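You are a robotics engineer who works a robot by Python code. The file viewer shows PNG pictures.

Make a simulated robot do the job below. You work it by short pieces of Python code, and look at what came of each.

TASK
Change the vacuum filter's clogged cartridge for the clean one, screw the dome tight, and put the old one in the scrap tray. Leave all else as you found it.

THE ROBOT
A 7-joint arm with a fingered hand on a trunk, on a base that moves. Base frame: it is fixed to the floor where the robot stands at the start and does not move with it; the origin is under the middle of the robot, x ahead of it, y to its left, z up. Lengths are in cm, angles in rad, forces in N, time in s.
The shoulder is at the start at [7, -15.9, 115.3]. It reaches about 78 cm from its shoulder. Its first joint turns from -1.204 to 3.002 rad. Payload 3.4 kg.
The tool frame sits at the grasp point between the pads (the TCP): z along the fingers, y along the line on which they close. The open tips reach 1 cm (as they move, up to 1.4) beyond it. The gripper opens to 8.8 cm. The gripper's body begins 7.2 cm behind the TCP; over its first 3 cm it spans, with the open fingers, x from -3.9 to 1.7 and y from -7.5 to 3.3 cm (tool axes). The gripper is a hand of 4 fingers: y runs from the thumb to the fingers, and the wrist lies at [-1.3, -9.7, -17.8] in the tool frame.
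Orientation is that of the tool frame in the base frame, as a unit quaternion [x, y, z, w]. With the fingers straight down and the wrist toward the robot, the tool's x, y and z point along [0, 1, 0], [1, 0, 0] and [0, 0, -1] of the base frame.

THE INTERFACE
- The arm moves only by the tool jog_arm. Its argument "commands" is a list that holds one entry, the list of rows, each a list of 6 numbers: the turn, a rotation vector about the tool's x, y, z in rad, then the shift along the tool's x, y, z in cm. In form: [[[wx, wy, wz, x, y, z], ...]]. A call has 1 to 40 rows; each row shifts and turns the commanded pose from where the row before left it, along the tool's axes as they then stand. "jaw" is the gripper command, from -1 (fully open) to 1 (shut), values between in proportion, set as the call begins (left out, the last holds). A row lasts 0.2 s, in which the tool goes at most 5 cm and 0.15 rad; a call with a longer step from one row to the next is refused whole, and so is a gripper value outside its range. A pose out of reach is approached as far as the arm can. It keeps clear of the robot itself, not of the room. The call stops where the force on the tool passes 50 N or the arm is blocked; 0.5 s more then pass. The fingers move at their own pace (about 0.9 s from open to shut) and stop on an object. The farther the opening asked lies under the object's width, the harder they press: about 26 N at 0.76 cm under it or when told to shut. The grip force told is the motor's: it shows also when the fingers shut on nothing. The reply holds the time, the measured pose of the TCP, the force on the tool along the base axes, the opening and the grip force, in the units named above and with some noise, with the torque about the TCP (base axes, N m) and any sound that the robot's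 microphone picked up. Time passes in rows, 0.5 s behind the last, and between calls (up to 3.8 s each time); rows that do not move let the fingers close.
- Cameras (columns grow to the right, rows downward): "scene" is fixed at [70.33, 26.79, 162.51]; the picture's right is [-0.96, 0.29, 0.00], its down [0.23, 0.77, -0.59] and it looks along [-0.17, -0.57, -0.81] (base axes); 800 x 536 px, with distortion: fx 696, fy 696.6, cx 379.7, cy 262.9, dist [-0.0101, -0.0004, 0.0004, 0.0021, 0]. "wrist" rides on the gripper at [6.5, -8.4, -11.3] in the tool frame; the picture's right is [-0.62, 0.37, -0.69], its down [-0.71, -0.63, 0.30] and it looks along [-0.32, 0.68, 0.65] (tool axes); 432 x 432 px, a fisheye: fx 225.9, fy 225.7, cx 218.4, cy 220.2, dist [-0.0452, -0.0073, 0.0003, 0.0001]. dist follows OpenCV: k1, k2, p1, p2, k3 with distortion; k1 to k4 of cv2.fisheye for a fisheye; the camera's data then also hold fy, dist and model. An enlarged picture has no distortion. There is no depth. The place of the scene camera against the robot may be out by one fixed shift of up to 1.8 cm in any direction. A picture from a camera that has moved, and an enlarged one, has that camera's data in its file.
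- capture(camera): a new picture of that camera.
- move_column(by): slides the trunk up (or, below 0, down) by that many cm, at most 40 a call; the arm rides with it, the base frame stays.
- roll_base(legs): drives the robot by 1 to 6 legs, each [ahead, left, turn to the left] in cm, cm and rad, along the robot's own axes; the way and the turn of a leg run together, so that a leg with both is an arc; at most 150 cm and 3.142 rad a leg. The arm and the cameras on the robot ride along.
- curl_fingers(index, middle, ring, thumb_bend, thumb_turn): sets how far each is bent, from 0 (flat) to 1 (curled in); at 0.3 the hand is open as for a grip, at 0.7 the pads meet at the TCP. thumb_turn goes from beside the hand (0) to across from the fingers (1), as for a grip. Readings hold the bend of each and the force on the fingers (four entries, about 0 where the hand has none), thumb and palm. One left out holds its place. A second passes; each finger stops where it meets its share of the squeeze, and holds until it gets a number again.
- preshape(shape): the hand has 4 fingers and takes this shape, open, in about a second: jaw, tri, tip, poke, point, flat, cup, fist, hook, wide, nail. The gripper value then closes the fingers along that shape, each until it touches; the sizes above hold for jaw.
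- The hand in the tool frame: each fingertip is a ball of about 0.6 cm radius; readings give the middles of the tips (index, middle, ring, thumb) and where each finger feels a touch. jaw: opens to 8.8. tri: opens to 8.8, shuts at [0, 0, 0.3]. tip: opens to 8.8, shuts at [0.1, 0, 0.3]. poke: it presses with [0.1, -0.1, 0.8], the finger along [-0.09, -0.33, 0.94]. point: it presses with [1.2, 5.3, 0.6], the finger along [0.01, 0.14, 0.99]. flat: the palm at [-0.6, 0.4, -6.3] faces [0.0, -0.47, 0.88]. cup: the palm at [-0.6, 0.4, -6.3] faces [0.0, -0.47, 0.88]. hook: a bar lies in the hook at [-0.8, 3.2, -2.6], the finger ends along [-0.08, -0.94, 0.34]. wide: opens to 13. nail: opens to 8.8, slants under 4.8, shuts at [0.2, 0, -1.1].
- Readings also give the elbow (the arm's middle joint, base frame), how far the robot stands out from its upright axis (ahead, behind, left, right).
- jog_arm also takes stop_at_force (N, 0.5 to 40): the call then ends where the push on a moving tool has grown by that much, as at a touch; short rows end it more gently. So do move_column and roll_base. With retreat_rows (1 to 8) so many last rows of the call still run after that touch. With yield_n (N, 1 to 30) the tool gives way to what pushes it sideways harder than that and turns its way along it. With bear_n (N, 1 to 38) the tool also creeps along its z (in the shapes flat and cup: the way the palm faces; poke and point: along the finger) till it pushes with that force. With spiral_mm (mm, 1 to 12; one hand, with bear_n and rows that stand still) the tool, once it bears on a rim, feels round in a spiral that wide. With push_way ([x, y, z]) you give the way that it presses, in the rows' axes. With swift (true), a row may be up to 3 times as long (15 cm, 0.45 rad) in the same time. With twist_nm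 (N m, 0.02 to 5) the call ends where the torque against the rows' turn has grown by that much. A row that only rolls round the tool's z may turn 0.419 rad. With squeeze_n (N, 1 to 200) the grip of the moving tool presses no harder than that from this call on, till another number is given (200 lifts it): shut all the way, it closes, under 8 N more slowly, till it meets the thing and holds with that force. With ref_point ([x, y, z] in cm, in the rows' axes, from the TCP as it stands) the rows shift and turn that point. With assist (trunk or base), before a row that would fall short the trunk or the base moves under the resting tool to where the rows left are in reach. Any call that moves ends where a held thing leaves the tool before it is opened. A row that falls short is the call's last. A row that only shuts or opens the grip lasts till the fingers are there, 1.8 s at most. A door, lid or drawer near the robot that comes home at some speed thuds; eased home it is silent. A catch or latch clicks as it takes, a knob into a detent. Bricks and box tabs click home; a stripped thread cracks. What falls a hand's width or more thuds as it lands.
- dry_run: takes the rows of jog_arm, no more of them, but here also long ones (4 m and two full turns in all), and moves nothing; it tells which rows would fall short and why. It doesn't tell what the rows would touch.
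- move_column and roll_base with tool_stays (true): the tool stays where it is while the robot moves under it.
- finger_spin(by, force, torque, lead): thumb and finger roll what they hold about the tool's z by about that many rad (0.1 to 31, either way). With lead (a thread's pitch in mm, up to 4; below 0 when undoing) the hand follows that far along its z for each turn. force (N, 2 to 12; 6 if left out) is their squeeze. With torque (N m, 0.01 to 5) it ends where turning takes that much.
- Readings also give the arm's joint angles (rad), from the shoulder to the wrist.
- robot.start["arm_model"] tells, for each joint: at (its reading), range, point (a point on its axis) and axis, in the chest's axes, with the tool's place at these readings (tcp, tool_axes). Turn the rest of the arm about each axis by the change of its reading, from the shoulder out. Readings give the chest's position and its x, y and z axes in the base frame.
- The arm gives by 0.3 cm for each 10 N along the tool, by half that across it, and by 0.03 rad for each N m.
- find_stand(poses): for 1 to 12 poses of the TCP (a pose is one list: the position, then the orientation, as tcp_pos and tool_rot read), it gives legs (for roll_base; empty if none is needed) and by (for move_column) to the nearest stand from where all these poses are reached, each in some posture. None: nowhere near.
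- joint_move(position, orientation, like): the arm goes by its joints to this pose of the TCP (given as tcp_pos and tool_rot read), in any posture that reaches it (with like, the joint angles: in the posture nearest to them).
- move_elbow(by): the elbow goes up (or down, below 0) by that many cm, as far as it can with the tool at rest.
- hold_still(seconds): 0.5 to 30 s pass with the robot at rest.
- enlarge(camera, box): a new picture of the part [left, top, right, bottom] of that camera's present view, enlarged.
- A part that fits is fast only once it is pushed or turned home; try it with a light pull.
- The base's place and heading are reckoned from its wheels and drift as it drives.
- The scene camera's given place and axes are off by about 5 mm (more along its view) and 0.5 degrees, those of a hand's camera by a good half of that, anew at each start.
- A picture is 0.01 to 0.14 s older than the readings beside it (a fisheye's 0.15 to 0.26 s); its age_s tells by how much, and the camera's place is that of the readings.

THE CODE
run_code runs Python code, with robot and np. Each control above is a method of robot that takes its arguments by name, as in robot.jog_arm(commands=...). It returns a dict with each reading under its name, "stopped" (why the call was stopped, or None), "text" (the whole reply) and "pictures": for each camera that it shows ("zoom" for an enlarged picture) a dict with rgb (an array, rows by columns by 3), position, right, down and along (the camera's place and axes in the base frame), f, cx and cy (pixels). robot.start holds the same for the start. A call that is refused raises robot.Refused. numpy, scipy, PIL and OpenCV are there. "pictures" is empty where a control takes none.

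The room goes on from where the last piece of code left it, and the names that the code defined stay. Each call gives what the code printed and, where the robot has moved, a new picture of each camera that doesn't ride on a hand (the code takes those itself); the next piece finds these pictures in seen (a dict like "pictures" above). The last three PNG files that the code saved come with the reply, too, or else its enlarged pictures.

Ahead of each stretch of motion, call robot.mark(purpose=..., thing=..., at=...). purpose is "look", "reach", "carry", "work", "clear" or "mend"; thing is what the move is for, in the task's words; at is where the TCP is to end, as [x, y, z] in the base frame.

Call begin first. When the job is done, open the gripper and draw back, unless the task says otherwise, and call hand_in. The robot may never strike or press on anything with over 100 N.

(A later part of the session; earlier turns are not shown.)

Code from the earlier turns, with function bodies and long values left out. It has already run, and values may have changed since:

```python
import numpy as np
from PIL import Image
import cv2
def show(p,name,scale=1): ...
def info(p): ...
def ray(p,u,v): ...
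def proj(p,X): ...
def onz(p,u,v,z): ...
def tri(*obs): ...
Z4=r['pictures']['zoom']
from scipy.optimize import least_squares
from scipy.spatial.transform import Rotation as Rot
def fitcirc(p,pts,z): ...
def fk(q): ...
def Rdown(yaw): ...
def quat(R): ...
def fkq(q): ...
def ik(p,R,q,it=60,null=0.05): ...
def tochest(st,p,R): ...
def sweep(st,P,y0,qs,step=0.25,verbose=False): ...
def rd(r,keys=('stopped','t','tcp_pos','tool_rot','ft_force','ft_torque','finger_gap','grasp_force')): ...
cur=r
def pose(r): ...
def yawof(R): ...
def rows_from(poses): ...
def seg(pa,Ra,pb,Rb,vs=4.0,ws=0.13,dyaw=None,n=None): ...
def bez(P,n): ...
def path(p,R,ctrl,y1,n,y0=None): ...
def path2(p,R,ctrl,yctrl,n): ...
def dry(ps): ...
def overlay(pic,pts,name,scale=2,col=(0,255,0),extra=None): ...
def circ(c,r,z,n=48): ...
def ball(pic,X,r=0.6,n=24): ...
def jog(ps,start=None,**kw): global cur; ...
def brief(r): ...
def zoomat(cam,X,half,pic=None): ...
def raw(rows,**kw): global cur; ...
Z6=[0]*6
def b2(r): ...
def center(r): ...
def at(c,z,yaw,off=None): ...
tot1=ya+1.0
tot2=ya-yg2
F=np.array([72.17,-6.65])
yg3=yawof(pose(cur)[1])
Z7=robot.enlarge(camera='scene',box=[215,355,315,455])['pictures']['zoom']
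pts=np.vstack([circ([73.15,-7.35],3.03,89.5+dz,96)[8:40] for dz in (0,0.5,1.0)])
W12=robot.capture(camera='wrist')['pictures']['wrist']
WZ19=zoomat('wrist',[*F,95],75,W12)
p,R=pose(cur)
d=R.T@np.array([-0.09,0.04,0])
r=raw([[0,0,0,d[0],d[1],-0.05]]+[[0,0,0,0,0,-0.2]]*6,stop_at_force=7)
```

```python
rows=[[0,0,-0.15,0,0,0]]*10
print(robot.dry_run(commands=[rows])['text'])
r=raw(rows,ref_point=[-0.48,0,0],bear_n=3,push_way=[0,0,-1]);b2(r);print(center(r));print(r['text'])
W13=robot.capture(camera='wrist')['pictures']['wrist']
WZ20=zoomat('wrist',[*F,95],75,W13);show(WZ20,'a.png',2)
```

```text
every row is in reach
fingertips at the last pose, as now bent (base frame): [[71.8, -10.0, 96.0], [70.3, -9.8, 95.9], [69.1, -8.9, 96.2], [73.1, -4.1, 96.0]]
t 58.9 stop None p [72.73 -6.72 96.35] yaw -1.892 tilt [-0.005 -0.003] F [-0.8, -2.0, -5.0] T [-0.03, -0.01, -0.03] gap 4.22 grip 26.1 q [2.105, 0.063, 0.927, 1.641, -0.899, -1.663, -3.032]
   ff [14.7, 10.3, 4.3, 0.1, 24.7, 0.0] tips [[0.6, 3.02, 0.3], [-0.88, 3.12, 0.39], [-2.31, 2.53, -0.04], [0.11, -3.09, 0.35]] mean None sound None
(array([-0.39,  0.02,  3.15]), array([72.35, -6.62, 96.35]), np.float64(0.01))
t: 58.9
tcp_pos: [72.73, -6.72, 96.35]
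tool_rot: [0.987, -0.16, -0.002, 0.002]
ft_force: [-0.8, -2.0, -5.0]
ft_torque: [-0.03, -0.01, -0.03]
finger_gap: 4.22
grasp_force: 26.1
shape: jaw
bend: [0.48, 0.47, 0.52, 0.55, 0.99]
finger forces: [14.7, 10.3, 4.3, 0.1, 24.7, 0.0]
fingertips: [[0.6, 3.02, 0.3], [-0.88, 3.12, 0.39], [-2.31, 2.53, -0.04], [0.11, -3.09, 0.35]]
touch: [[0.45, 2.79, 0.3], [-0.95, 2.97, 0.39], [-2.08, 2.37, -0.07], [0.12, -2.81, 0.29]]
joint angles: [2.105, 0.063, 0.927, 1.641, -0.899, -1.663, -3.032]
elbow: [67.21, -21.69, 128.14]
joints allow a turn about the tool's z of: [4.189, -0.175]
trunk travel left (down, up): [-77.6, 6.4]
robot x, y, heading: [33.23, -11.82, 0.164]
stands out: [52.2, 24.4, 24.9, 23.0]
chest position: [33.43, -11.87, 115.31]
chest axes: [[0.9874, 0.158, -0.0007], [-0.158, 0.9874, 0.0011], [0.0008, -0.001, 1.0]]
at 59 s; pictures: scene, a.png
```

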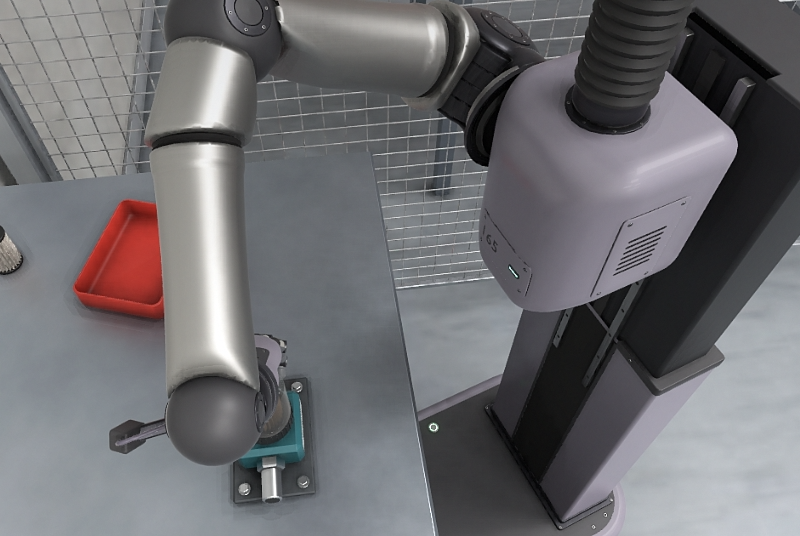

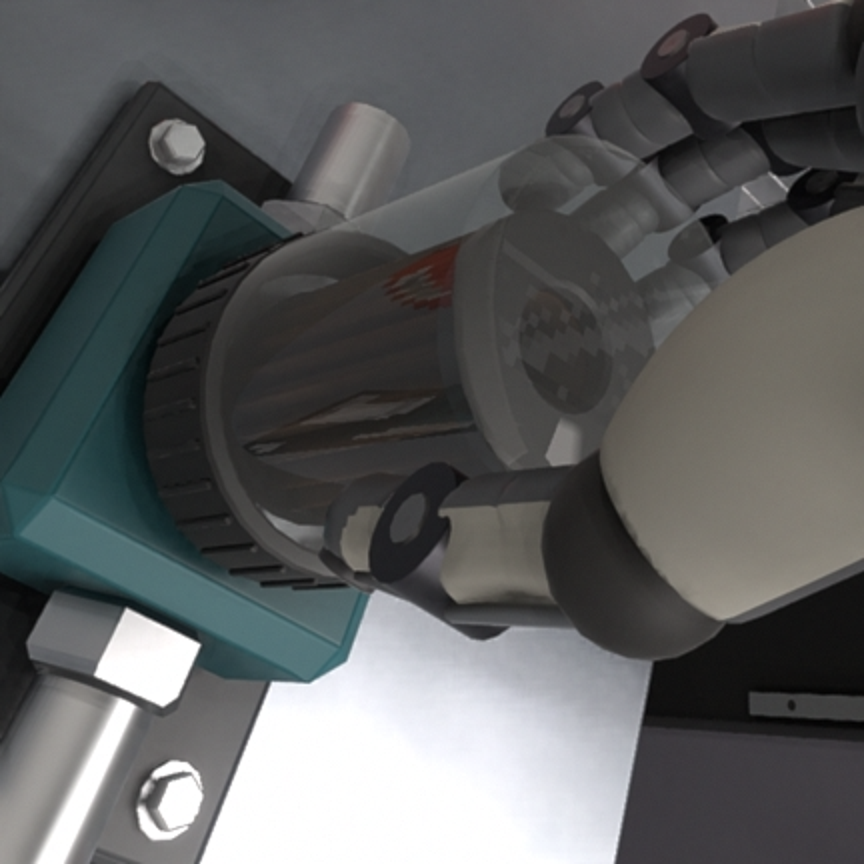

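```python
tot3=yawof(pose(cur)[1])+2*np.pi-yg3;print(tot1+tot2+tot3)
Z8=robot.enlarge(camera='scene',box=[215,355,315,455])['pictures']['zoom']
def crop(p,b,sc): return cv2.resize(p['rgb'][b[1]:b[3],b[0]:b[2]],None,fx=sc,fy=sc,interpolation=cv2.INTER_CUBIC)
b=(380,340,580,520)
im=np.hstack([crop(z,b,3) for z in (Z4,Z7,Z8)]);im=np.clip(im.astype(float)*1.8,0,255).astype(np.uint8)
for y in range(0,540,45): im[y,::4]=(255,255,0)
Image.fromarray(im).save('a.png')
for z in (Z4,Z7,Z8):
    g=z['rgb'][:,415:425].astype(float).mean(1);print([ (i,int(g[i,1]-g[i,0])) for i in range(474,496,1)])
```

```text
15.936927936019831
[(474, 2), (475, 2), (476, 2), (477, 2), (478, 2), (479, 2), (480, 2), (481, 3), (482, 3), (483, 4), (484, 3), (485, 3), (486, 3), (487, 3), (488, 5), (489, 10), (490, 16), (491, 22), (492, 26), (493, 27), (494, 28), (495, 31)]
[(474, 2), (475, 2), (476, 3), (477, 3), (478, 3), (479, 3), (480, 6), (481, 12), (482, 18), (483, 22), (484, 23), (485, 24), (486, 25), (487, 26), (488, 27), (489, 27), (490, 28), (491, 29), (492, 30), (493, 31), (494, 33), (495, 35)]
[(474, 2), (475, 3), (476, 3), (477, 3), (478, 5), (479, 10), (480, 16), (481, 20), (482, 23), (483, 23), (484, 24), (485, 25), (486, 26), (487, 28), (488, 28), (489, 28), (490, 29), (491, 29), (492, 30), (493, 31), (494, 33), (495, 37)]
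at 59 s; pictures: a.png
```

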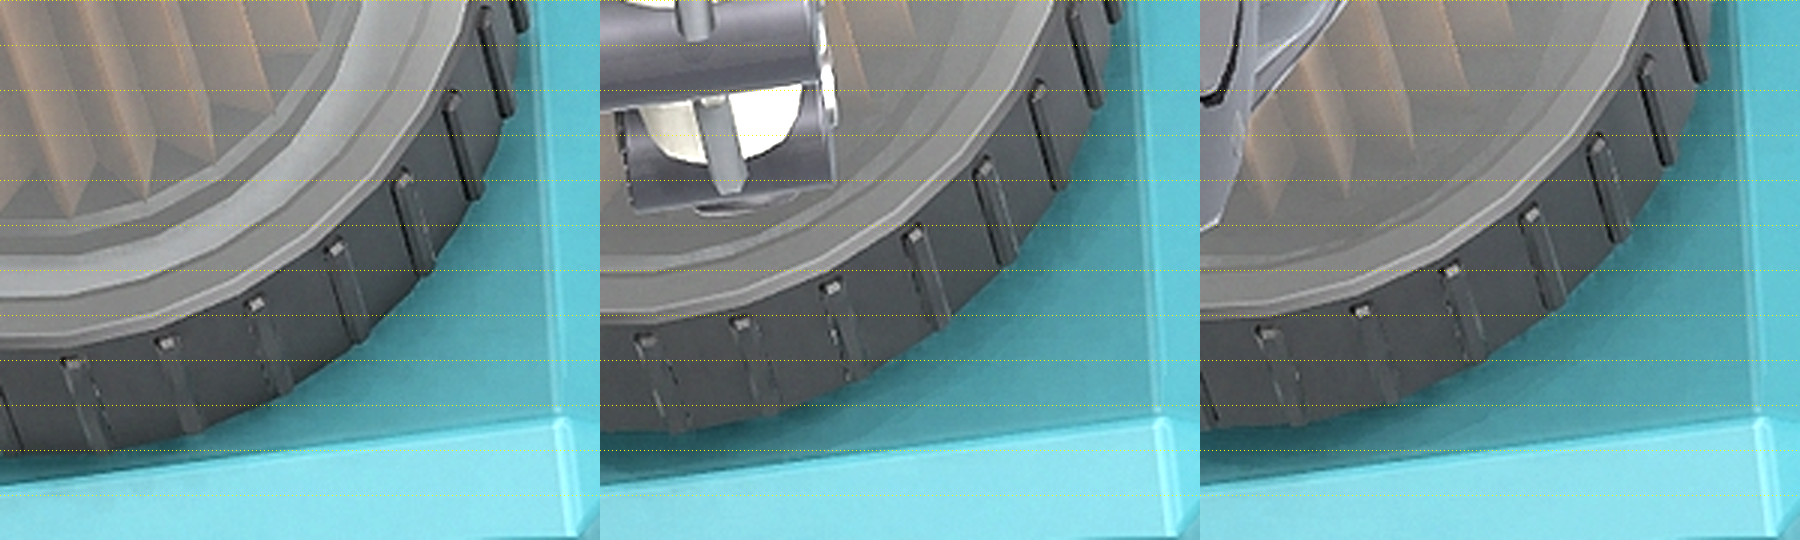

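```python
p,R=pose(cur);ya=yawof(R)+2*np.pi
F=np.array([72.2,-6.65]);OFF=np.array([-0.38,-0.02,0])
n=14;rows=[Z6]+[[0,0,(ya+0.9)/n,0,0,0]]*n
Re=R@Rot.from_euler('z',ya+0.9).as_matrix()
rows+=rows_from([(p,Re),at(F,96.2,-1.0)])
print(robot.dry_run(commands=[rows])['text'])
r=raw(rows,jaw=-1);b2(r);print(at(F,96.2,-1.0)[0])
rows=rows_from([pose(cur),at(F,pose(cur)[0][2],-1.0)])+[Z6]*5
r=raw(rows,jaw=1);b2(r);print(center(r))
yg4=yawof(pose(cur)[1]);z4=pose(cur)[0][2]
r=raw([[0,0,-0.15,0,0,0]]*20,ref_point=OFF.tolist(),bear_n=3,push_way=[0,0,-1]);b2(r);print(center(r));print(r['text'])
W14=robot.capture(camera='wrist')['pictures']['wrist']
WZ21=zoomat('wrist',[*F,95],75,W14);show(WZ21,'a.png',2)
```

```text
every row is in reach
fingertips at the last pose, as now bent (base frame): [[74.6, -8.6, 96.0], [73.5, -9.6, 95.9], [72.0, -9.8, 96.3], [70.9, -3.8, 96.0]]
t 68.8 stop None p [72.47 -6.51 96.2 ] yaw -0.995 tilt [0.008 0.002] F [0.1, -0.2, -0.3] T [0.01, -0.04, 0.01] gap 8.15 grip 0.0 q [2.112, 0.162, 1.052, 1.993, -1.435, -1.616, 2.798]
   ff [0.0, 0.0, 0.1, 0.1, 0.0, 0.0] tips [[0.46, 4.93, 0.17], [-0.88, 5.01, 0.41], [-2.29, 5.08, -0.03], [-0.04, -5.11, 0.1]] mean None sound None
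[72.53056502 -6.46151454 96.2       ]
t 70.8 stop None p [72.57 -6.36 96.24] yaw -1.001 tilt [-0.002  0.006] F [-0.4, 1.3, 0.8] T [0.02, 0.0, 0.11] gap 5.24 grip 25.7 q [2.11, 0.164, 1.056, 1.984, -1.426, -1.614, 2.791]
   ff [8.1, 5.0, 0.2, 0.0, 14.7, 0.0] tips [[0.49, 3.27, 0.42], [-0.93, 3.44, 0.36], [-2.34, 3.01, -0.01], [0.0, -3.1, 0.27]] mean [0.03, -0.27, 0.04] sound None
(array([-0.65,  0.15,  3.32]), array([72.1 , -6.84, 96.24]), np.float64(0.01))
t 75.5 stop None p [72.   -6.76 96.76] yaw 1.994 tilt [0.001 0.004] F [-0.1, -1.7, 0.7] T [-0.13, 0.03, 0.02] gap 4.34 grip 26.0 q [1.969, 0.785, 1.079, 1.983, -0.822, -0.852, -1.023]
   ff [13.5, 8.6, 3.7, 0.0, 26.2, 0.0] tips [[0.49, 3.07, 0.3], [-0.9, 3.12, 0.29], [-2.32, 2.69, 0.0], [0.0, -3.1, 0.27]] mean None sound None
(array([-0.53,  0.03,  3.18]), array([72.47, -6.52, 96.76]), np.float64(0.06))
t: 75.5
tcp_pos: [72.0, -6.76, 96.76]
tool_rot: [-0.21, 0.978, 0.002, 0.001]
ft_force: [-0.1, -1.7, 0.7]
ft_torque: [-0.13, 0.03, 0.02]
finger_gap: 4.34
grasp_force: 26.0
shape: jaw
bend: [0.47, 0.46, 0.51, 0.55, 1.0]
finger forces: [13.5, 8.6, 3.7, 0.0, 26.2, 0.0]
fingertips: [[0.49, 3.07, 0.3], [-0.9, 3.12, 0.29], [-2.32, 2.69, 0.0], [0.0, -3.1, 0.27]]
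touch: [[0.46, 2.8, 0.38], [-1.03, 2.88, 0.32], [-2.04, 2.38, -0.02], [0.01, -2.82, 0.34]]
joint angles: [1.969, 0.785, 1.079, 1.983, -0.822, -0.852, -1.023]
elbow: [65.67, -40.98, 122.37]
joints allow a turn about the tool's z of: [0.698, -2.618]
trunk travel left (down, up): [-77.6, 6.4]
robot x, y, heading: [33.23, -11.81, 0.164]
stands out: [48.2, 24.4, 24.9, 41.2]
chest position: [33.43, -11.95, 115.31]
chest axes: [[0.9874, 0.1581, -0.0004], [-0.1581, 0.9874, 0.0015], [0.0006, -0.0014, 1.0]]
at 75 s; pictures: scene, a.png
```

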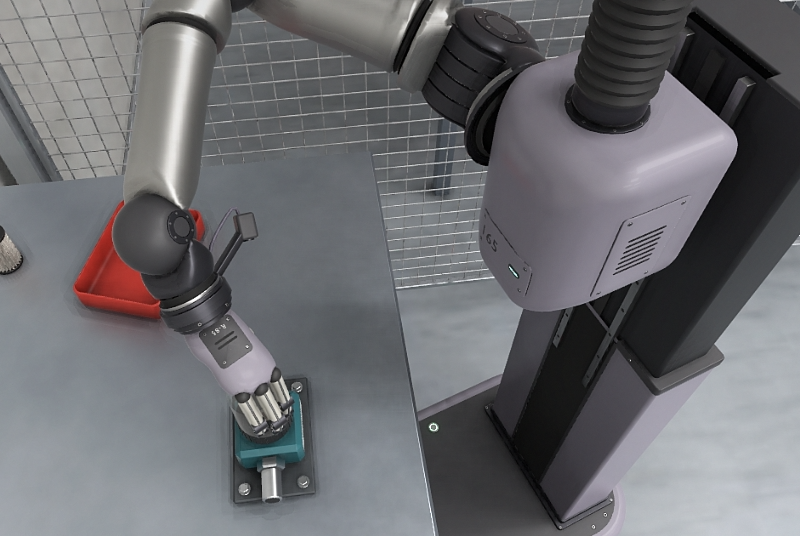

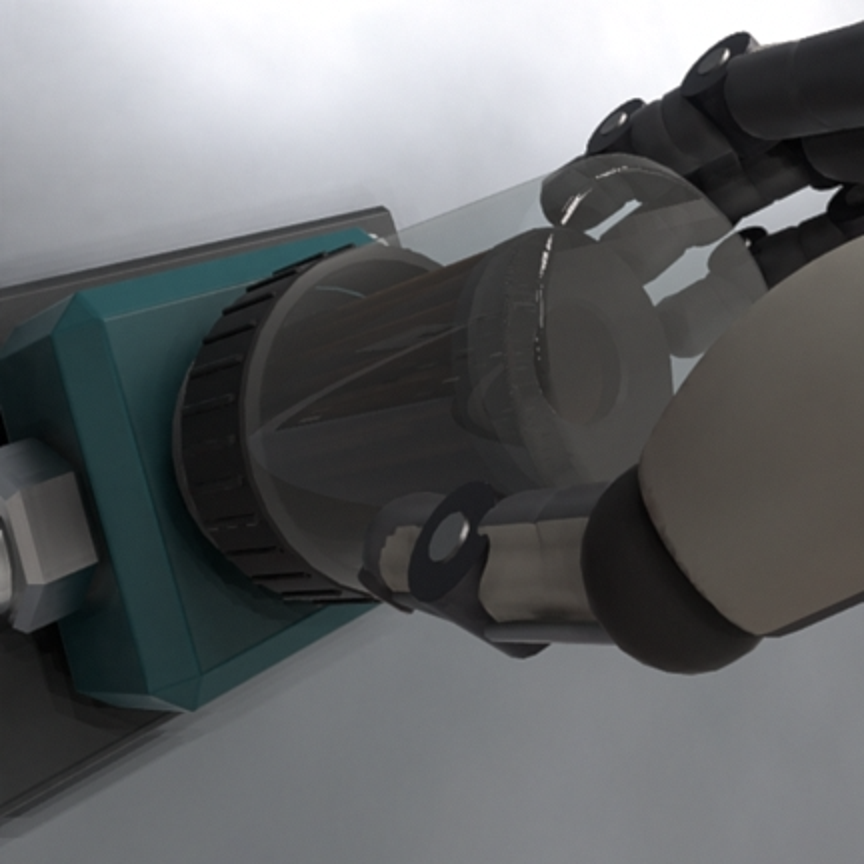

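```python
p,R=pose(cur);tot4=yawof(R)-yg4;TOT=tot1+tot2+tot3+tot4;print(TOT);yoff=yawof(R)
OFFD=np.array([-0.5,0.03,0])
D=np.array([85.,-11.])
def spl(start,keys,step=3.0,wstep=0.12):
    # keys: (xyz,yaw) corner list -> straight pieces
    out=[];pa,ya=start
    for pb,yb in keys:
        pb=np.array(pb,float);n=max(1,int(np.ceil(max(np.linalg.norm(pb-pa)/step,abs(yb-ya)/wstep))))
        out+=[(pa+(pb-pa)*a,Rdown(ya+(yb-ya)*a)) for a in np.arange(1,n+1)/n];pa,ya=pb,yb
    return out
for yd,yc in ((2.0,1.5),(1.6,1.0),(1.6,0.5)):
  keys=[([*F,104.5],2.0),([*D,104.5],yd),([*D,90],yd),([*D,101],yd),([*F,101],yc),([*F,95],yc),([*F,103],yc),([84,-36,98],0.3),([84,-36,89],0.3),([84,-36,96],0.3),([102,-42,96],0.0),([102,-42,89],0.0),([102,-42,97],0.0),([*F,103],yc),([*F,95],yc)]
  ps=spl((p,2.0),keys,12,0.4);print(len(ps),dry([(p,R)]+ps))
```

```text
18.93203747328501
24 every row is in reach
24 every row is in reach
25 every row is in reach
at 75 s; pictures: scene
```

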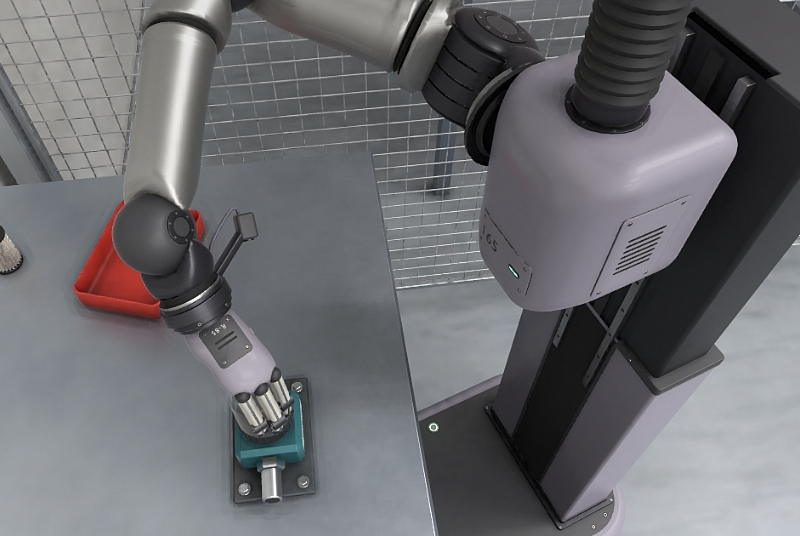

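```python
robot.mark(purpose='carry',thing='dome',at=[*at(D,90,1.6,OFFD)[0]])
p,R=pose(cur)
Fc=np.array([72.28,-6.65])
ps=[at(Fc,z,yoff,OFFD) for z in (97.3,98.2,99.5,101,102.5,104,104.6)]
r=jog(ps,stop_at_force=8);b2(r);print(center(r))
W15=robot.capture(camera='wrist')['pictures']['wrist']
WZ22=zoomat('wrist',[*F,98],75,W15);show(WZ22,'a.png',2)
Z9=robot.enlarge(camera='scene',box=[200,330,330,470])['pictures']['zoom'];show(Z9,'b.png',1.3)
```

```text
t 79.3 stop None p [ 71.76  -6.89 104.52] yaw 1.996 tilt [-0.002  0.002] F [0.2, -0.4, -0.4] T [-0.04, 0.01, 0.02] gap 4.34 grip 25.9 q [2.114, 0.803, 1.159, 1.96, -0.7, -1.009, -0.972]
   ff [14.0, 8.4, 3.4, 0.0, 24.9, 0.1] tips [[0.49, 3.07, 0.3], [-0.87, 3.37, 0.29], [-2.25, 2.77, -0.01], [0.0, -3.1, 0.27]] mean None sound None
(array([-0.56,  0.08,  3.22]), array([ 72.24,  -6.59, 104.52]), np.float64(0.09))
at 79 s; pictures: scene, a.png, b.png
```

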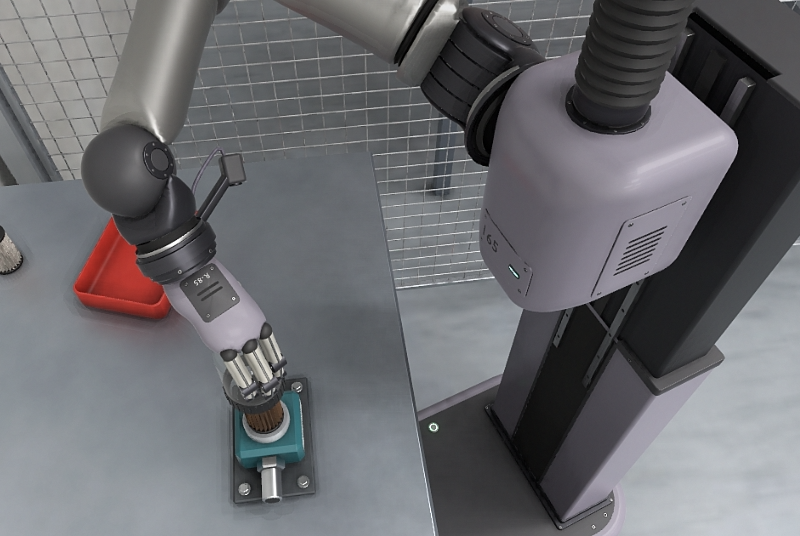

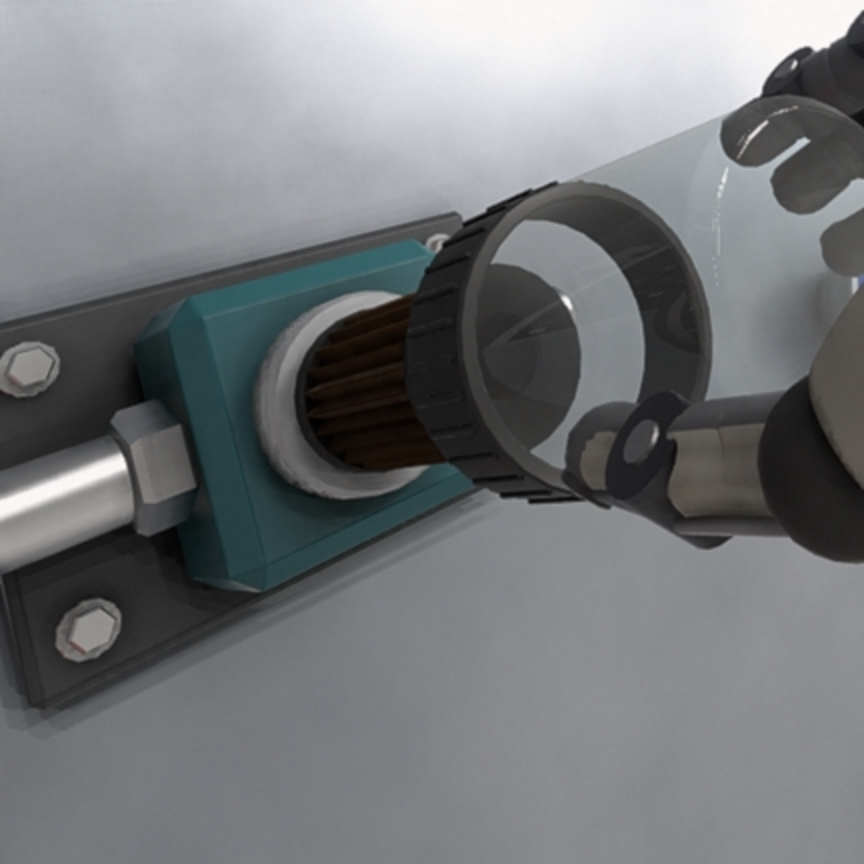

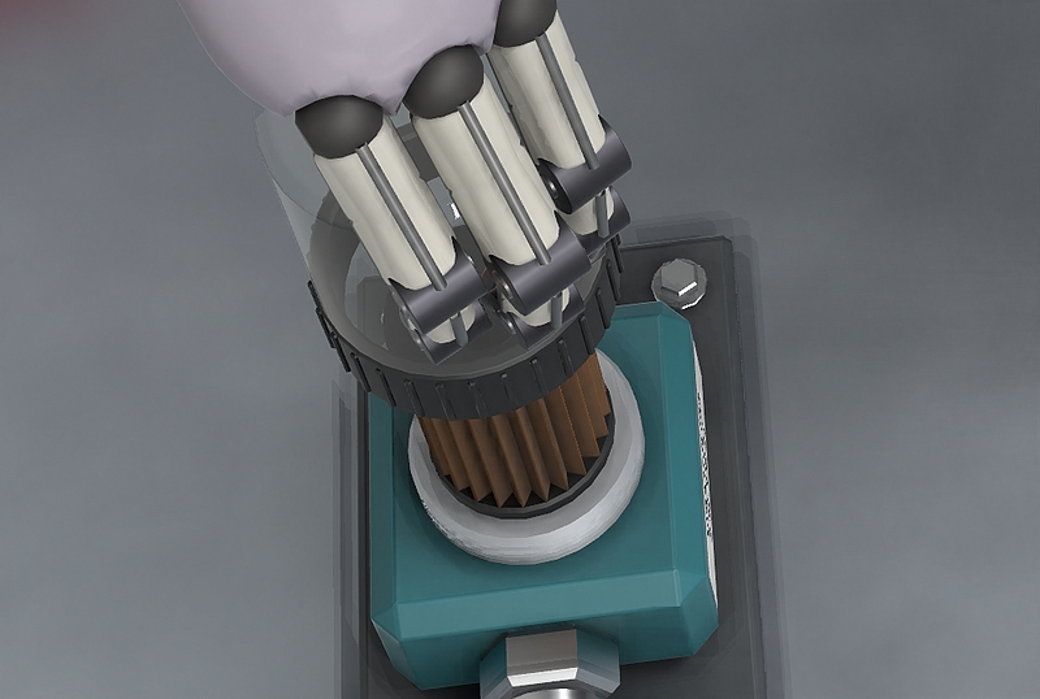

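```python
def fitring(obs,r=None,x0=None,zfix=None):
    # obs: list of (pic,pts) ; horizontal circle
    def unpack(q):
        return q[:2],(q[2] if zfix is None else zfix),(q[3] if r is None else r)
    def f(q):
        c,z,rr=unpack(q);o=[]
        for pic,pts in obs:
            for u,v in pts:
                X=onz(pic,u,v,z);o.append(np.hypot(*(X[:2]-c))-rr)
        return np.array(o)
    o=least_squares(f,x0);c,z,rr=unpack(o.x);return c.round(2),round(z,2),round(rr,2),np.abs(o.fun).max().round(3)
k=0.5
ctop=np.array([(575,182),(700,280),(711,350),(680,430),(462,330),(490,230),(530,195),(475,410),(530,480)])*k
cbot=np.array([(405,340),(415,290),(440,245),(415,410),(445,460),(490,490)])*k
print('collar top',fitring([(WZ22,ctop)],r=2.88,x0=[72,-6.6,100,3]))
for rr in (2.9,3.0):print('collar bot',fitring([(WZ22,cbot)],r=rr,x0=[72,-6.6,99,3]))
print('cart',fitring([(WZ22,np.array([(505,264),(555,285),(580,350),(565,415),(530,448)])*k)],r=2.03,x0=[72,-6.6,97,3]))
overlay(WZ22,np.vstack([circ([72.24,-6.6],2.92,99.0),circ([72.24,-6.6],2.88,100.6),circ([72.2,-6.7],2.03,97),circ([72.2,-6.7],2.03,91)]),'a.png')
```

```text
collar top (array([72.39, -6.33]), np.float64(100.23), 2.88, np.float64(0.148))
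collar bot (array([72.37, -6.49]), np.float64(98.56), 2.9, np.float64(0.016))
collar bot (array([72.47, -6.12]), np.float64(97.97), 3.0, np.float64(0.016))
cart (array([72.48, -6.23]), np.float64(96.57), 2.03, np.float64(0.054))
at 79 s; pictures: a.png
```

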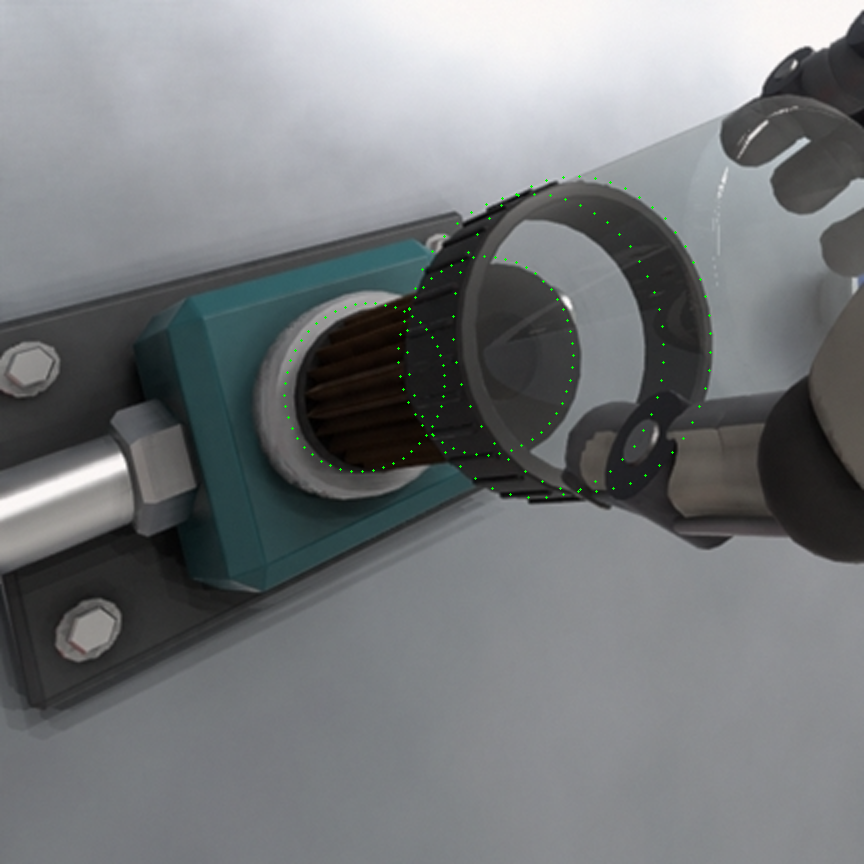

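```python
p,R=pose(cur);yd=1.6
c0=np.array([72.24,-6.6]);D=np.array([85.,-11.])
keys=[(0.1,104.7),(0.28,104.7),(0.48,104.5),(0.68,103.6),(0.85,101.8),(0.96,99.2),(1,96.3),(1,93.8),(1,92.1),(1,91.3)]
ps=[at(c0+(D-c0)*a,z,yoff+(yd-yoff)*a,OFFD) for a,z in keys]
r=jog(ps);b2(r)
r=raw([[0,0,0,0,0,0.2]]*12,stop_at_force=3);b2(r);print(center(r))
W16=robot.capture(camera='wrist')['pictures']['wrist']
WZ23=zoomat('wrist',[*D,88],75,W16);show(WZ23,'a.png',2)
```

```text
t 81.8 stop None p [ 84.43 -10.89  91.35] yaw 1.607 tilt [0.002 0.   ] F [-1.0, -0.6, 0.5] T [0.01, 0.0, -0.02] gap 4.34 grip 26.4 q [1.805, 0.768, 1.038, 1.595, -0.817, -0.771, -1.035]
   ff [14.6, 8.2, 3.1, 0.0, 24.6, 0.1] tips [[0.47, 3.18, 0.45], [-0.79, 3.21, 0.28], [-2.27, 2.72, -0.03], [0.06, -3.1, 0.27]] mean None sound None
t 83.4 stop stopped in row 6: the force on the tool changed by as much as was asked; the commanded pose now lies on the row's line, as far along as the tool got p [ 84.46 -11.14  90.75] yaw 1.607 tilt [0.002 0.   ] F [0.2, 0.2, -0.3] T [-0.01, 0.02, 0.0] gap 4.34 grip 26.3 q [1.794, 0.77, 1.035, 1.59, -0.813, -0.764, -1.047]
   ff [14.3, 8.8, 3.8, 0.0, 25.4, 0.0] tips [[0.47, 3.18, 0.45], [-0.78, 3.26, 0.28], [-2.25, 2.72, 0.02], [-0.05, -3.07, 0.32]] mean None sound None
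(array([-0.41,  0.1 ,  3.19]), array([ 84.87, -11.02,  90.75]), np.float64(0.01))
at 83 s; pictures: scene, a.png
```

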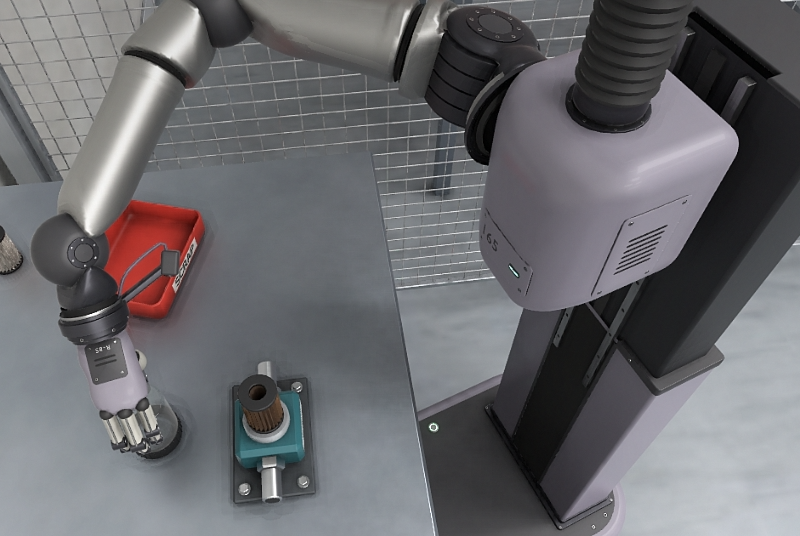

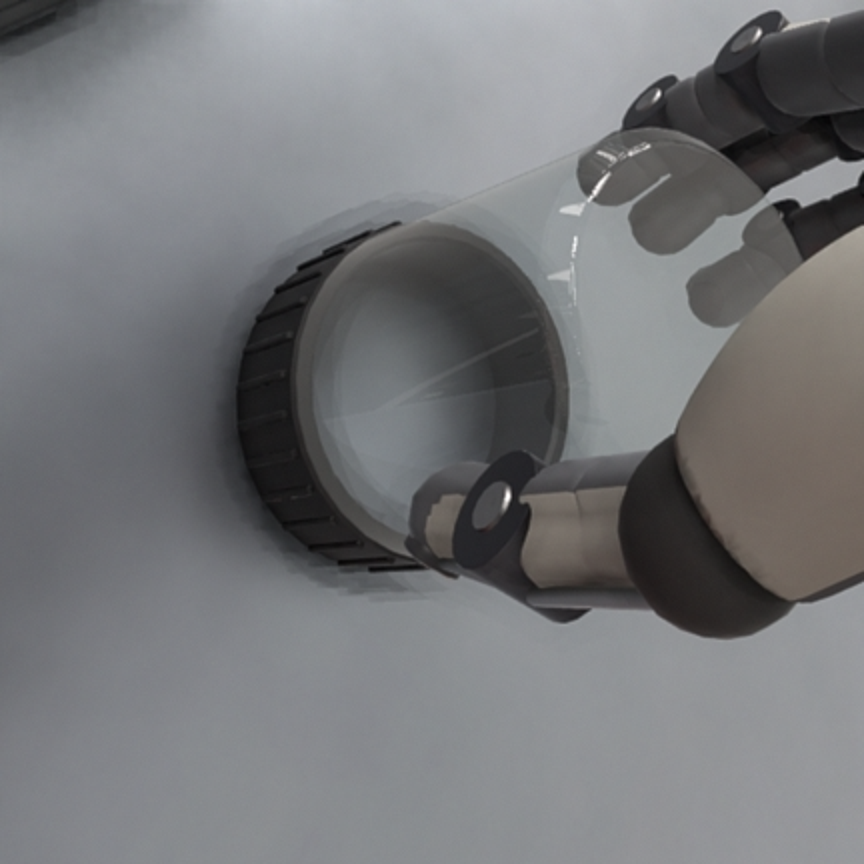

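```python
p,R=pose(cur);yd=yawof(R);Dz=p[2];D=np.array([84.9,-11.03])
OFFC=np.array([-0.2,0,0]);yc=1.0;F=np.array([72.22,-6.65])
robot.mark(purpose='clear',thing='dome',at=[p[0],p[1],96])
r=jog([(p,R),(p+[0,0,1.2],R),(p+[0,0,3.2],R),(p+[0,0,5.4],R)],jaw=-1);b2(r)
robot.mark(purpose='reach',thing='clogged cartridge',at=[*at(F,95,yc,OFFC)[0]])
p,R=pose(cur);g=at(F,95,yc,OFFC)[0]
keys=[(0.08,97.7),(0.25,99.2),(0.47,100),(0.7,100.1),(0.88,99.7),(0.98,98.7),(1,97.2),(1,95.8),(1,95.0)]
ps=[(np.array([*(p[:2]+(g[:2]-p[:2])*a),z]),Rdown(yd+(yc-yd)*a)) for a,z in keys]
print(dry([(p,R)]+ps))
r=jog(ps);b2(r);print(g)
W17=robot.capture(camera='wrist')['pictures']['wrist']
WZ24=zoomat('wrist',[*F,94],75,W17)
overlay(WZ24,np.vstack([circ(F,2.03,97.1),circ(F,2.03,91.4)]),'a.png')
Z10=robot.enlarge(camera='scene',box=[100,350,330,500])['pictures']['zoom'];show(Z10,'b.png',1.3)
```

```text
t 89.7 stop None p [ 84.48 -11.15  95.99] yaw 1.605 tilt [0.002 0.   ] F [-0.2, 0.5, 0.3] T [-0.02, 0.02, 0.0] gap 8.25 grip 0.1 q [1.916, 0.787, 1.042, 1.621, -0.787, -0.85, -0.988]
   ff [0.1, 0.0, 0.0, 0.0, 0.0, 0.0] tips [[0.49, 4.6, 0.31], [-0.94, 4.95, 0.39], [-2.28, 4.99, -0.01], [-0.08, -5.08, 0.05]] mean None sound None
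every row is in reach
t 91.9 stop None p [71.97 -6.45 95.01] yaw 0.999 tilt [-0.006 -0.   ] F [-0.4, 0.3, -0.3] T [0.0, 0.03, 0.0] gap 8.75 grip 0.0 q [2.381, 0.593, 0.621, 2.342, -2.11, -0.391, 1.175]
   ff [0.0, 0.1, 0.0, 0.0, 0.1, 0.0] tips [[0.47, 4.88, 0.29], [-0.94, 4.95, 0.39], [-2.28, 4.99, -0.01], [-0.08, -5.08, 0.05]] mean None sound None
[72.0517058  -6.54193954 95.        ]
at 92 s; pictures: scene, a.png, b.png
```

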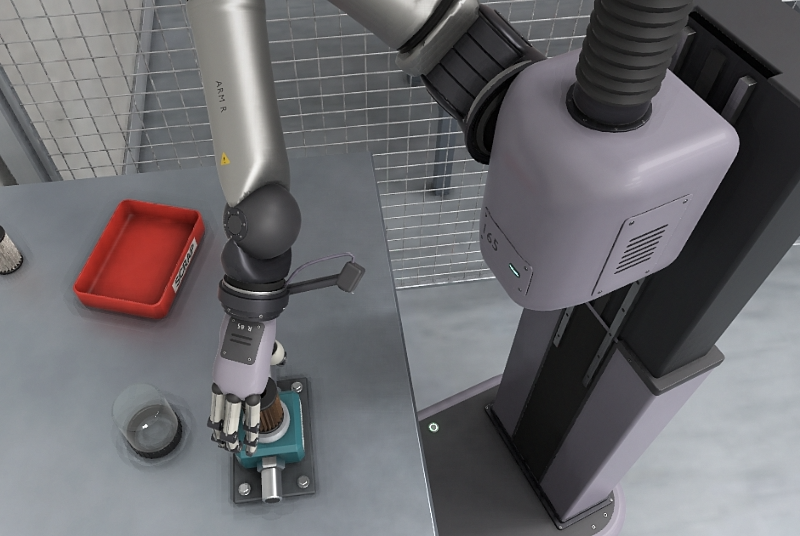

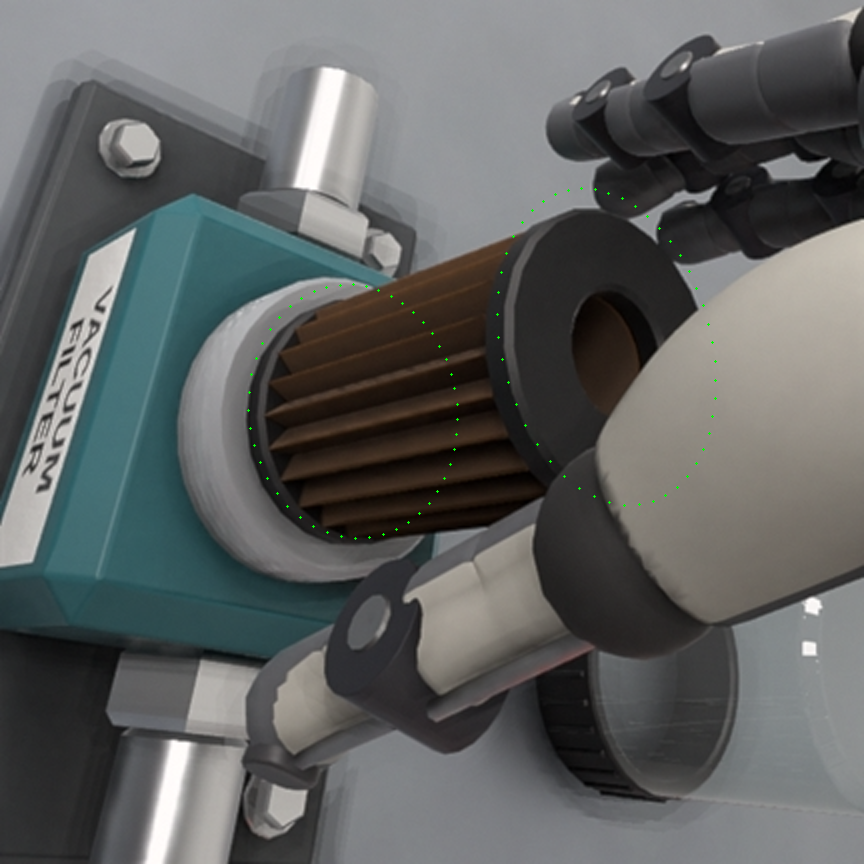

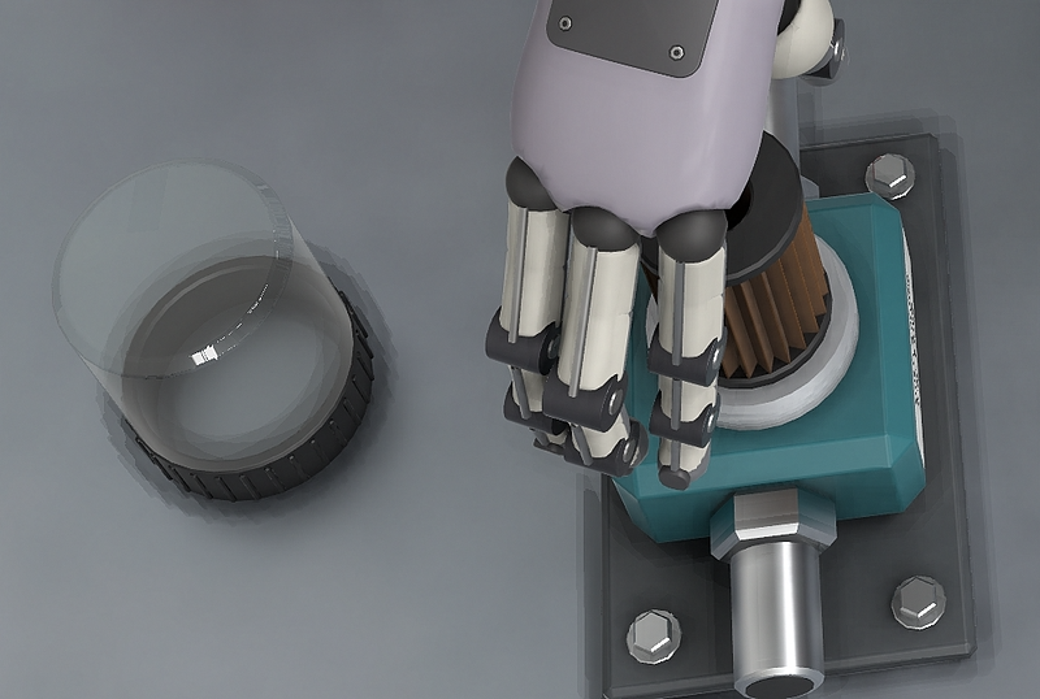

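```python
def center3(r,rad=None):
    T=np.array(r['fingertips'])[[0,1,3],:2]
    o=least_squares(lambda c:np.hypot(T[:,0]-c[0],T[:,1]-c[1])-(c[2] if rad is None else rad),[0,0,2.5]);p,R=pose(r)
    return o.x.round(2),(p+R@[o.x[0],o.x[1],0]).round(2)
r=raw([[0,0,0,0,-0.1,0]]+[Z6]*6,jaw=1,squeeze_n=16);b2(r);print(center3(r),center(r));print(r['text'])
Rold=r
W18=robot.capture(camera='wrist')['pictures']['wrist']
WZ25=robot.enlarge(camera='wrist',box=[120,195,270,345])['pictures']['zoom']
overlay(WZ25,np.vstack([circ(F,1.98,97.1),circ(F,1.98,91.4)]),'a.png')
```

```text
t 95.4 stop None p [71.88 -6.6  95.15] yaw 0.999 tilt [-0.004 -0.001] F [0.3, -2.6, 1.9] T [0.0, -0.04, 0.02] gap 4.15 grip 16.1 q [2.381, 0.597, 0.62, 2.344, -2.112, -0.393, 1.173]
   ff [0.1, 9.7, 0.0, 0.0, 11.7, 0.0] tips [[0.52, 3.02, 0.57], [-1.01, 2.22, 0.37], [-2.37, 2.52, 0.0], [0.18, -2.12, 0.23]] mean [-0.49, -1.9, 1.12] sound None
(array([0.91, 0.41, 2.64]), array([71.34, -5.76, 95.15])) (array([-0.37,  0.35,  2.57]), array([72.38, -6.51, 95.15]), np.float64(0.59))
t: 95.4
tcp_pos: [71.88, -6.6, 95.15]
tool_rot: [0.282, 0.96, -0.001, -0.002]
ft_force: [0.3, -2.6, 1.9]
mean force: [-0.49, -1.9, 1.12]
ft_torque: [0.0, -0.04, 0.02]
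finger_gap: 4.15
grasp_force: 16.1
shape: jaw
bend: [0.46, 0.54, 0.53, 0.56, 1.0]
finger forces: [0.1, 9.7, 0.0, 0.0, 11.7, 0.0]
fingertips: [[0.52, 3.02, 0.57], [-1.01, 2.22, 0.37], [-2.37, 2.52, 0.0], [0.18, -2.12, 0.23]]
touch: [-, [-0.82, 1.91, 0.39], -, [0.01, -1.73, 0.21]]
joint angles: [2.381, 0.597, 0.62, 2.344, -2.112, -0.393, 1.173]
elbow: [62.85, -37.45, 131.43]
joints allow a turn about the tool's z of: [2.967, -2.269]
trunk travel left (down, up): [-77.8, 6.2]
robot x, y, heading: [33.23, -11.82, 0.164]
stands out: [44.7, 24.4, 24.9, 37.8]
chest position: [33.3, -11.88, 115.67]
chest axes: [[0.9874, 0.158, -0.0001], [-0.158, 0.9874, 0.0016], [0.0004, -0.0016, 1.0]]
at 95 s; pictures: scene, a.png
```

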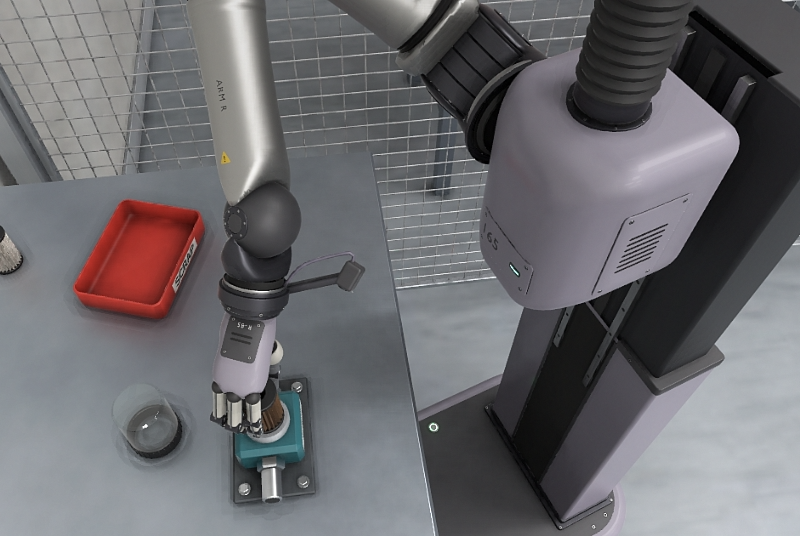

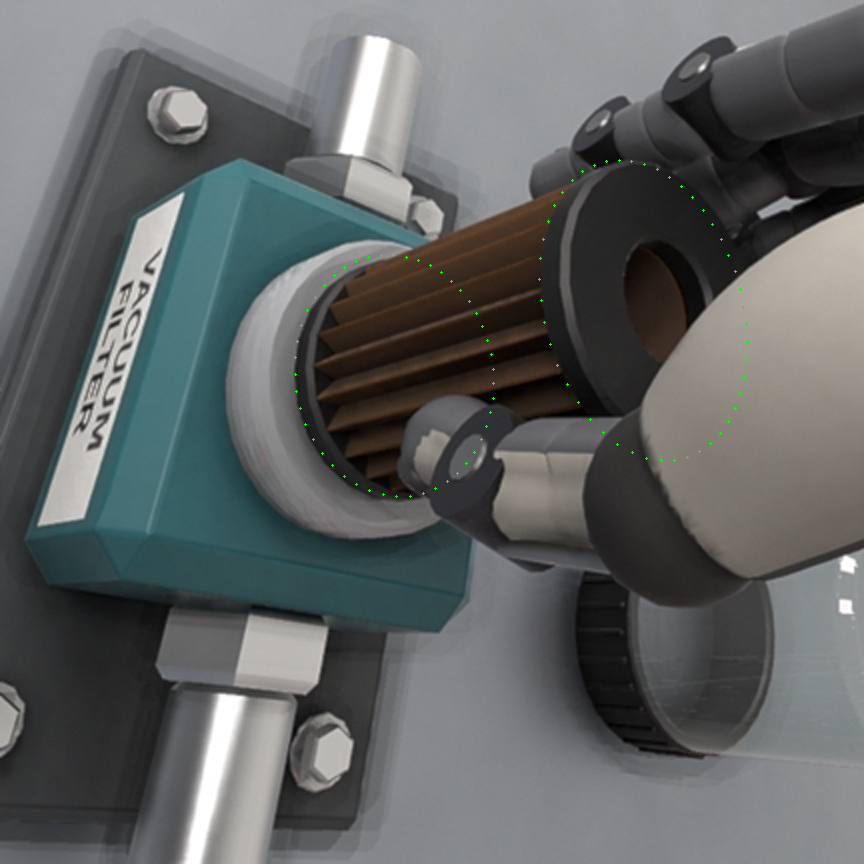

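```python
TRAY=np.array([84.0,-36.0])
robot.mark(purpose='carry',thing='clogged cartridge',at=[*TRAY,89.5])
r=raw([Z6]+[[0,0,0,0,0,-0.3]]*5,stop_at_force=16);b2(r);print(r['text'])
WZ26=robot.enlarge(camera='wrist',box=[120,195,270,345])['pictures']['zoom'];show(WZ26,'a.png',2)
```

```text
t 97.0 stop None p [71.78 -6.36 96.65] yaw 0.999 tilt [-0.005 -0.003] F [-0.9, -2.4, -0.9] T [-0.04, 0.04, 0.01] gap 4.11 grip 16.5 q [2.456, 0.564, 0.597, 2.342, -2.007, -0.349, 1.122]
   ff [0.1, 10.3, 0.0, 0.0, 12.6, 0.0] tips [[0.52, 3.02, 0.57], [-0.98, 2.36, 0.46], [-2.37, 2.52, 0.0], [-0.01, -2.03, 0.21]] mean None sound None
t: 97.0
tcp_pos: [71.78, -6.36, 96.65]
tool_rot: [0.282, 0.96, -0.002, -0.002]
ft_force: [-0.9, -2.4, -0.9]
ft_torque: [-0.04, 0.04, 0.01]
finger_gap: 4.11
grasp_force: 16.5
shape: jaw
bend: [0.46, 0.54, 0.53, 0.56, 1.0]
finger forces: [0.1, 10.3, 0.0, 0.0, 12.6, 0.0]
fingertips: [[0.52, 3.02, 0.57], [-0.98, 2.36, 0.46], [-2.37, 2.52, 0.0], [-0.01, -2.03, 0.21]]
touch: [-, [-0.87, 1.99, 0.42], -, [-0.14, -1.69, 0.23]]
joint angles: [2.456, 0.564, 0.597, 2.342, -2.007, -0.349, 1.122]
elbow: [61.98, -36.81, 133.02]
joints allow a turn about the tool's z of: [2.967, -0.175]
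trunk travel left (down, up): [-77.8, 6.2]
robot x, y, heading: [33.23, -11.81, 0.164]
stands out: [44.7, 24.4, 24.9, 37.0]
chest position: [33.28, -11.85, 115.67]
chest axes: [[0.9874, 0.1581, 0.0], [-0.1581, 0.9874, 0.0014], [0.0002, -0.0013, 1.0]]
at 97 s; pictures: scene, a.png
```

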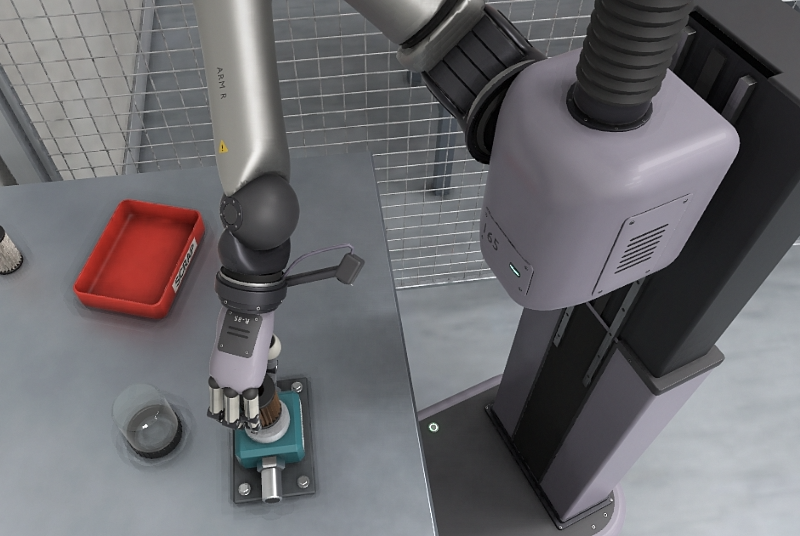

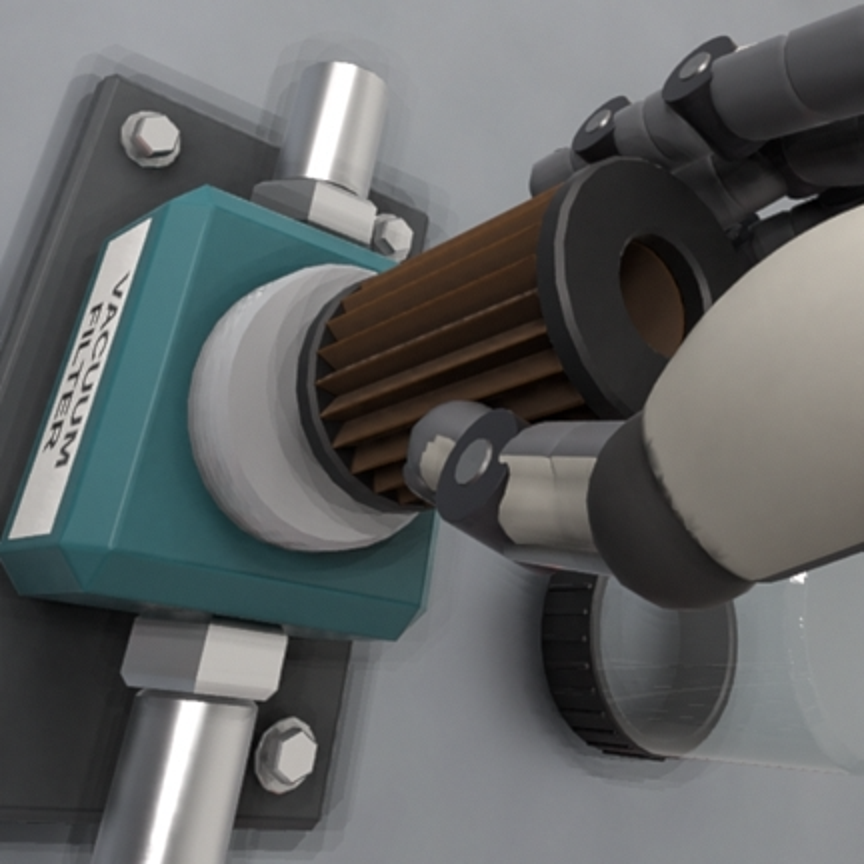

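```python
p,R=pose(cur)
ps=[(p+[-0.02,-0.12,0.6],R)]+[(p+[-0.02,-0.15,z],R) for z in (1.5,2.5,3.5,4.5)]
r=jog(ps,stop_at_force=10);b2(r)
W19=robot.capture(camera='wrist')['pictures']['wrist']
WZ27=robot.enlarge(camera='wrist',box=[105,195,255,345])['pictures']['zoom'];show(WZ27,'a.png',2)
Z11=robot.enlarge(camera='scene',box=[215,355,315,455])['pictures']['zoom'];show(Z11,'b.png',1.5)
```

```text
t 99.4 stop None p [ 71.93  -6.61 101.17] yaw 0.999 tilt [-0.004 -0.001] F [1.2, 0.1, -0.4] T [0.01, -0.01, 0.01] gap 4.06 grip 15.8 q [2.674, 0.518, 0.548, 2.34, -1.485, -0.272, 0.724]
   ff [0.0, 11.3, 0.0, 0.1, 11.3, 0.0] tips [[0.52, 3.02, 0.57], [-0.93, 2.32, 0.43], [-2.37, 2.52, 0.0], [-0.1, -2.04, 0.22]] mean None sound None
at 99 s; pictures: scene, a.png, b.png
```

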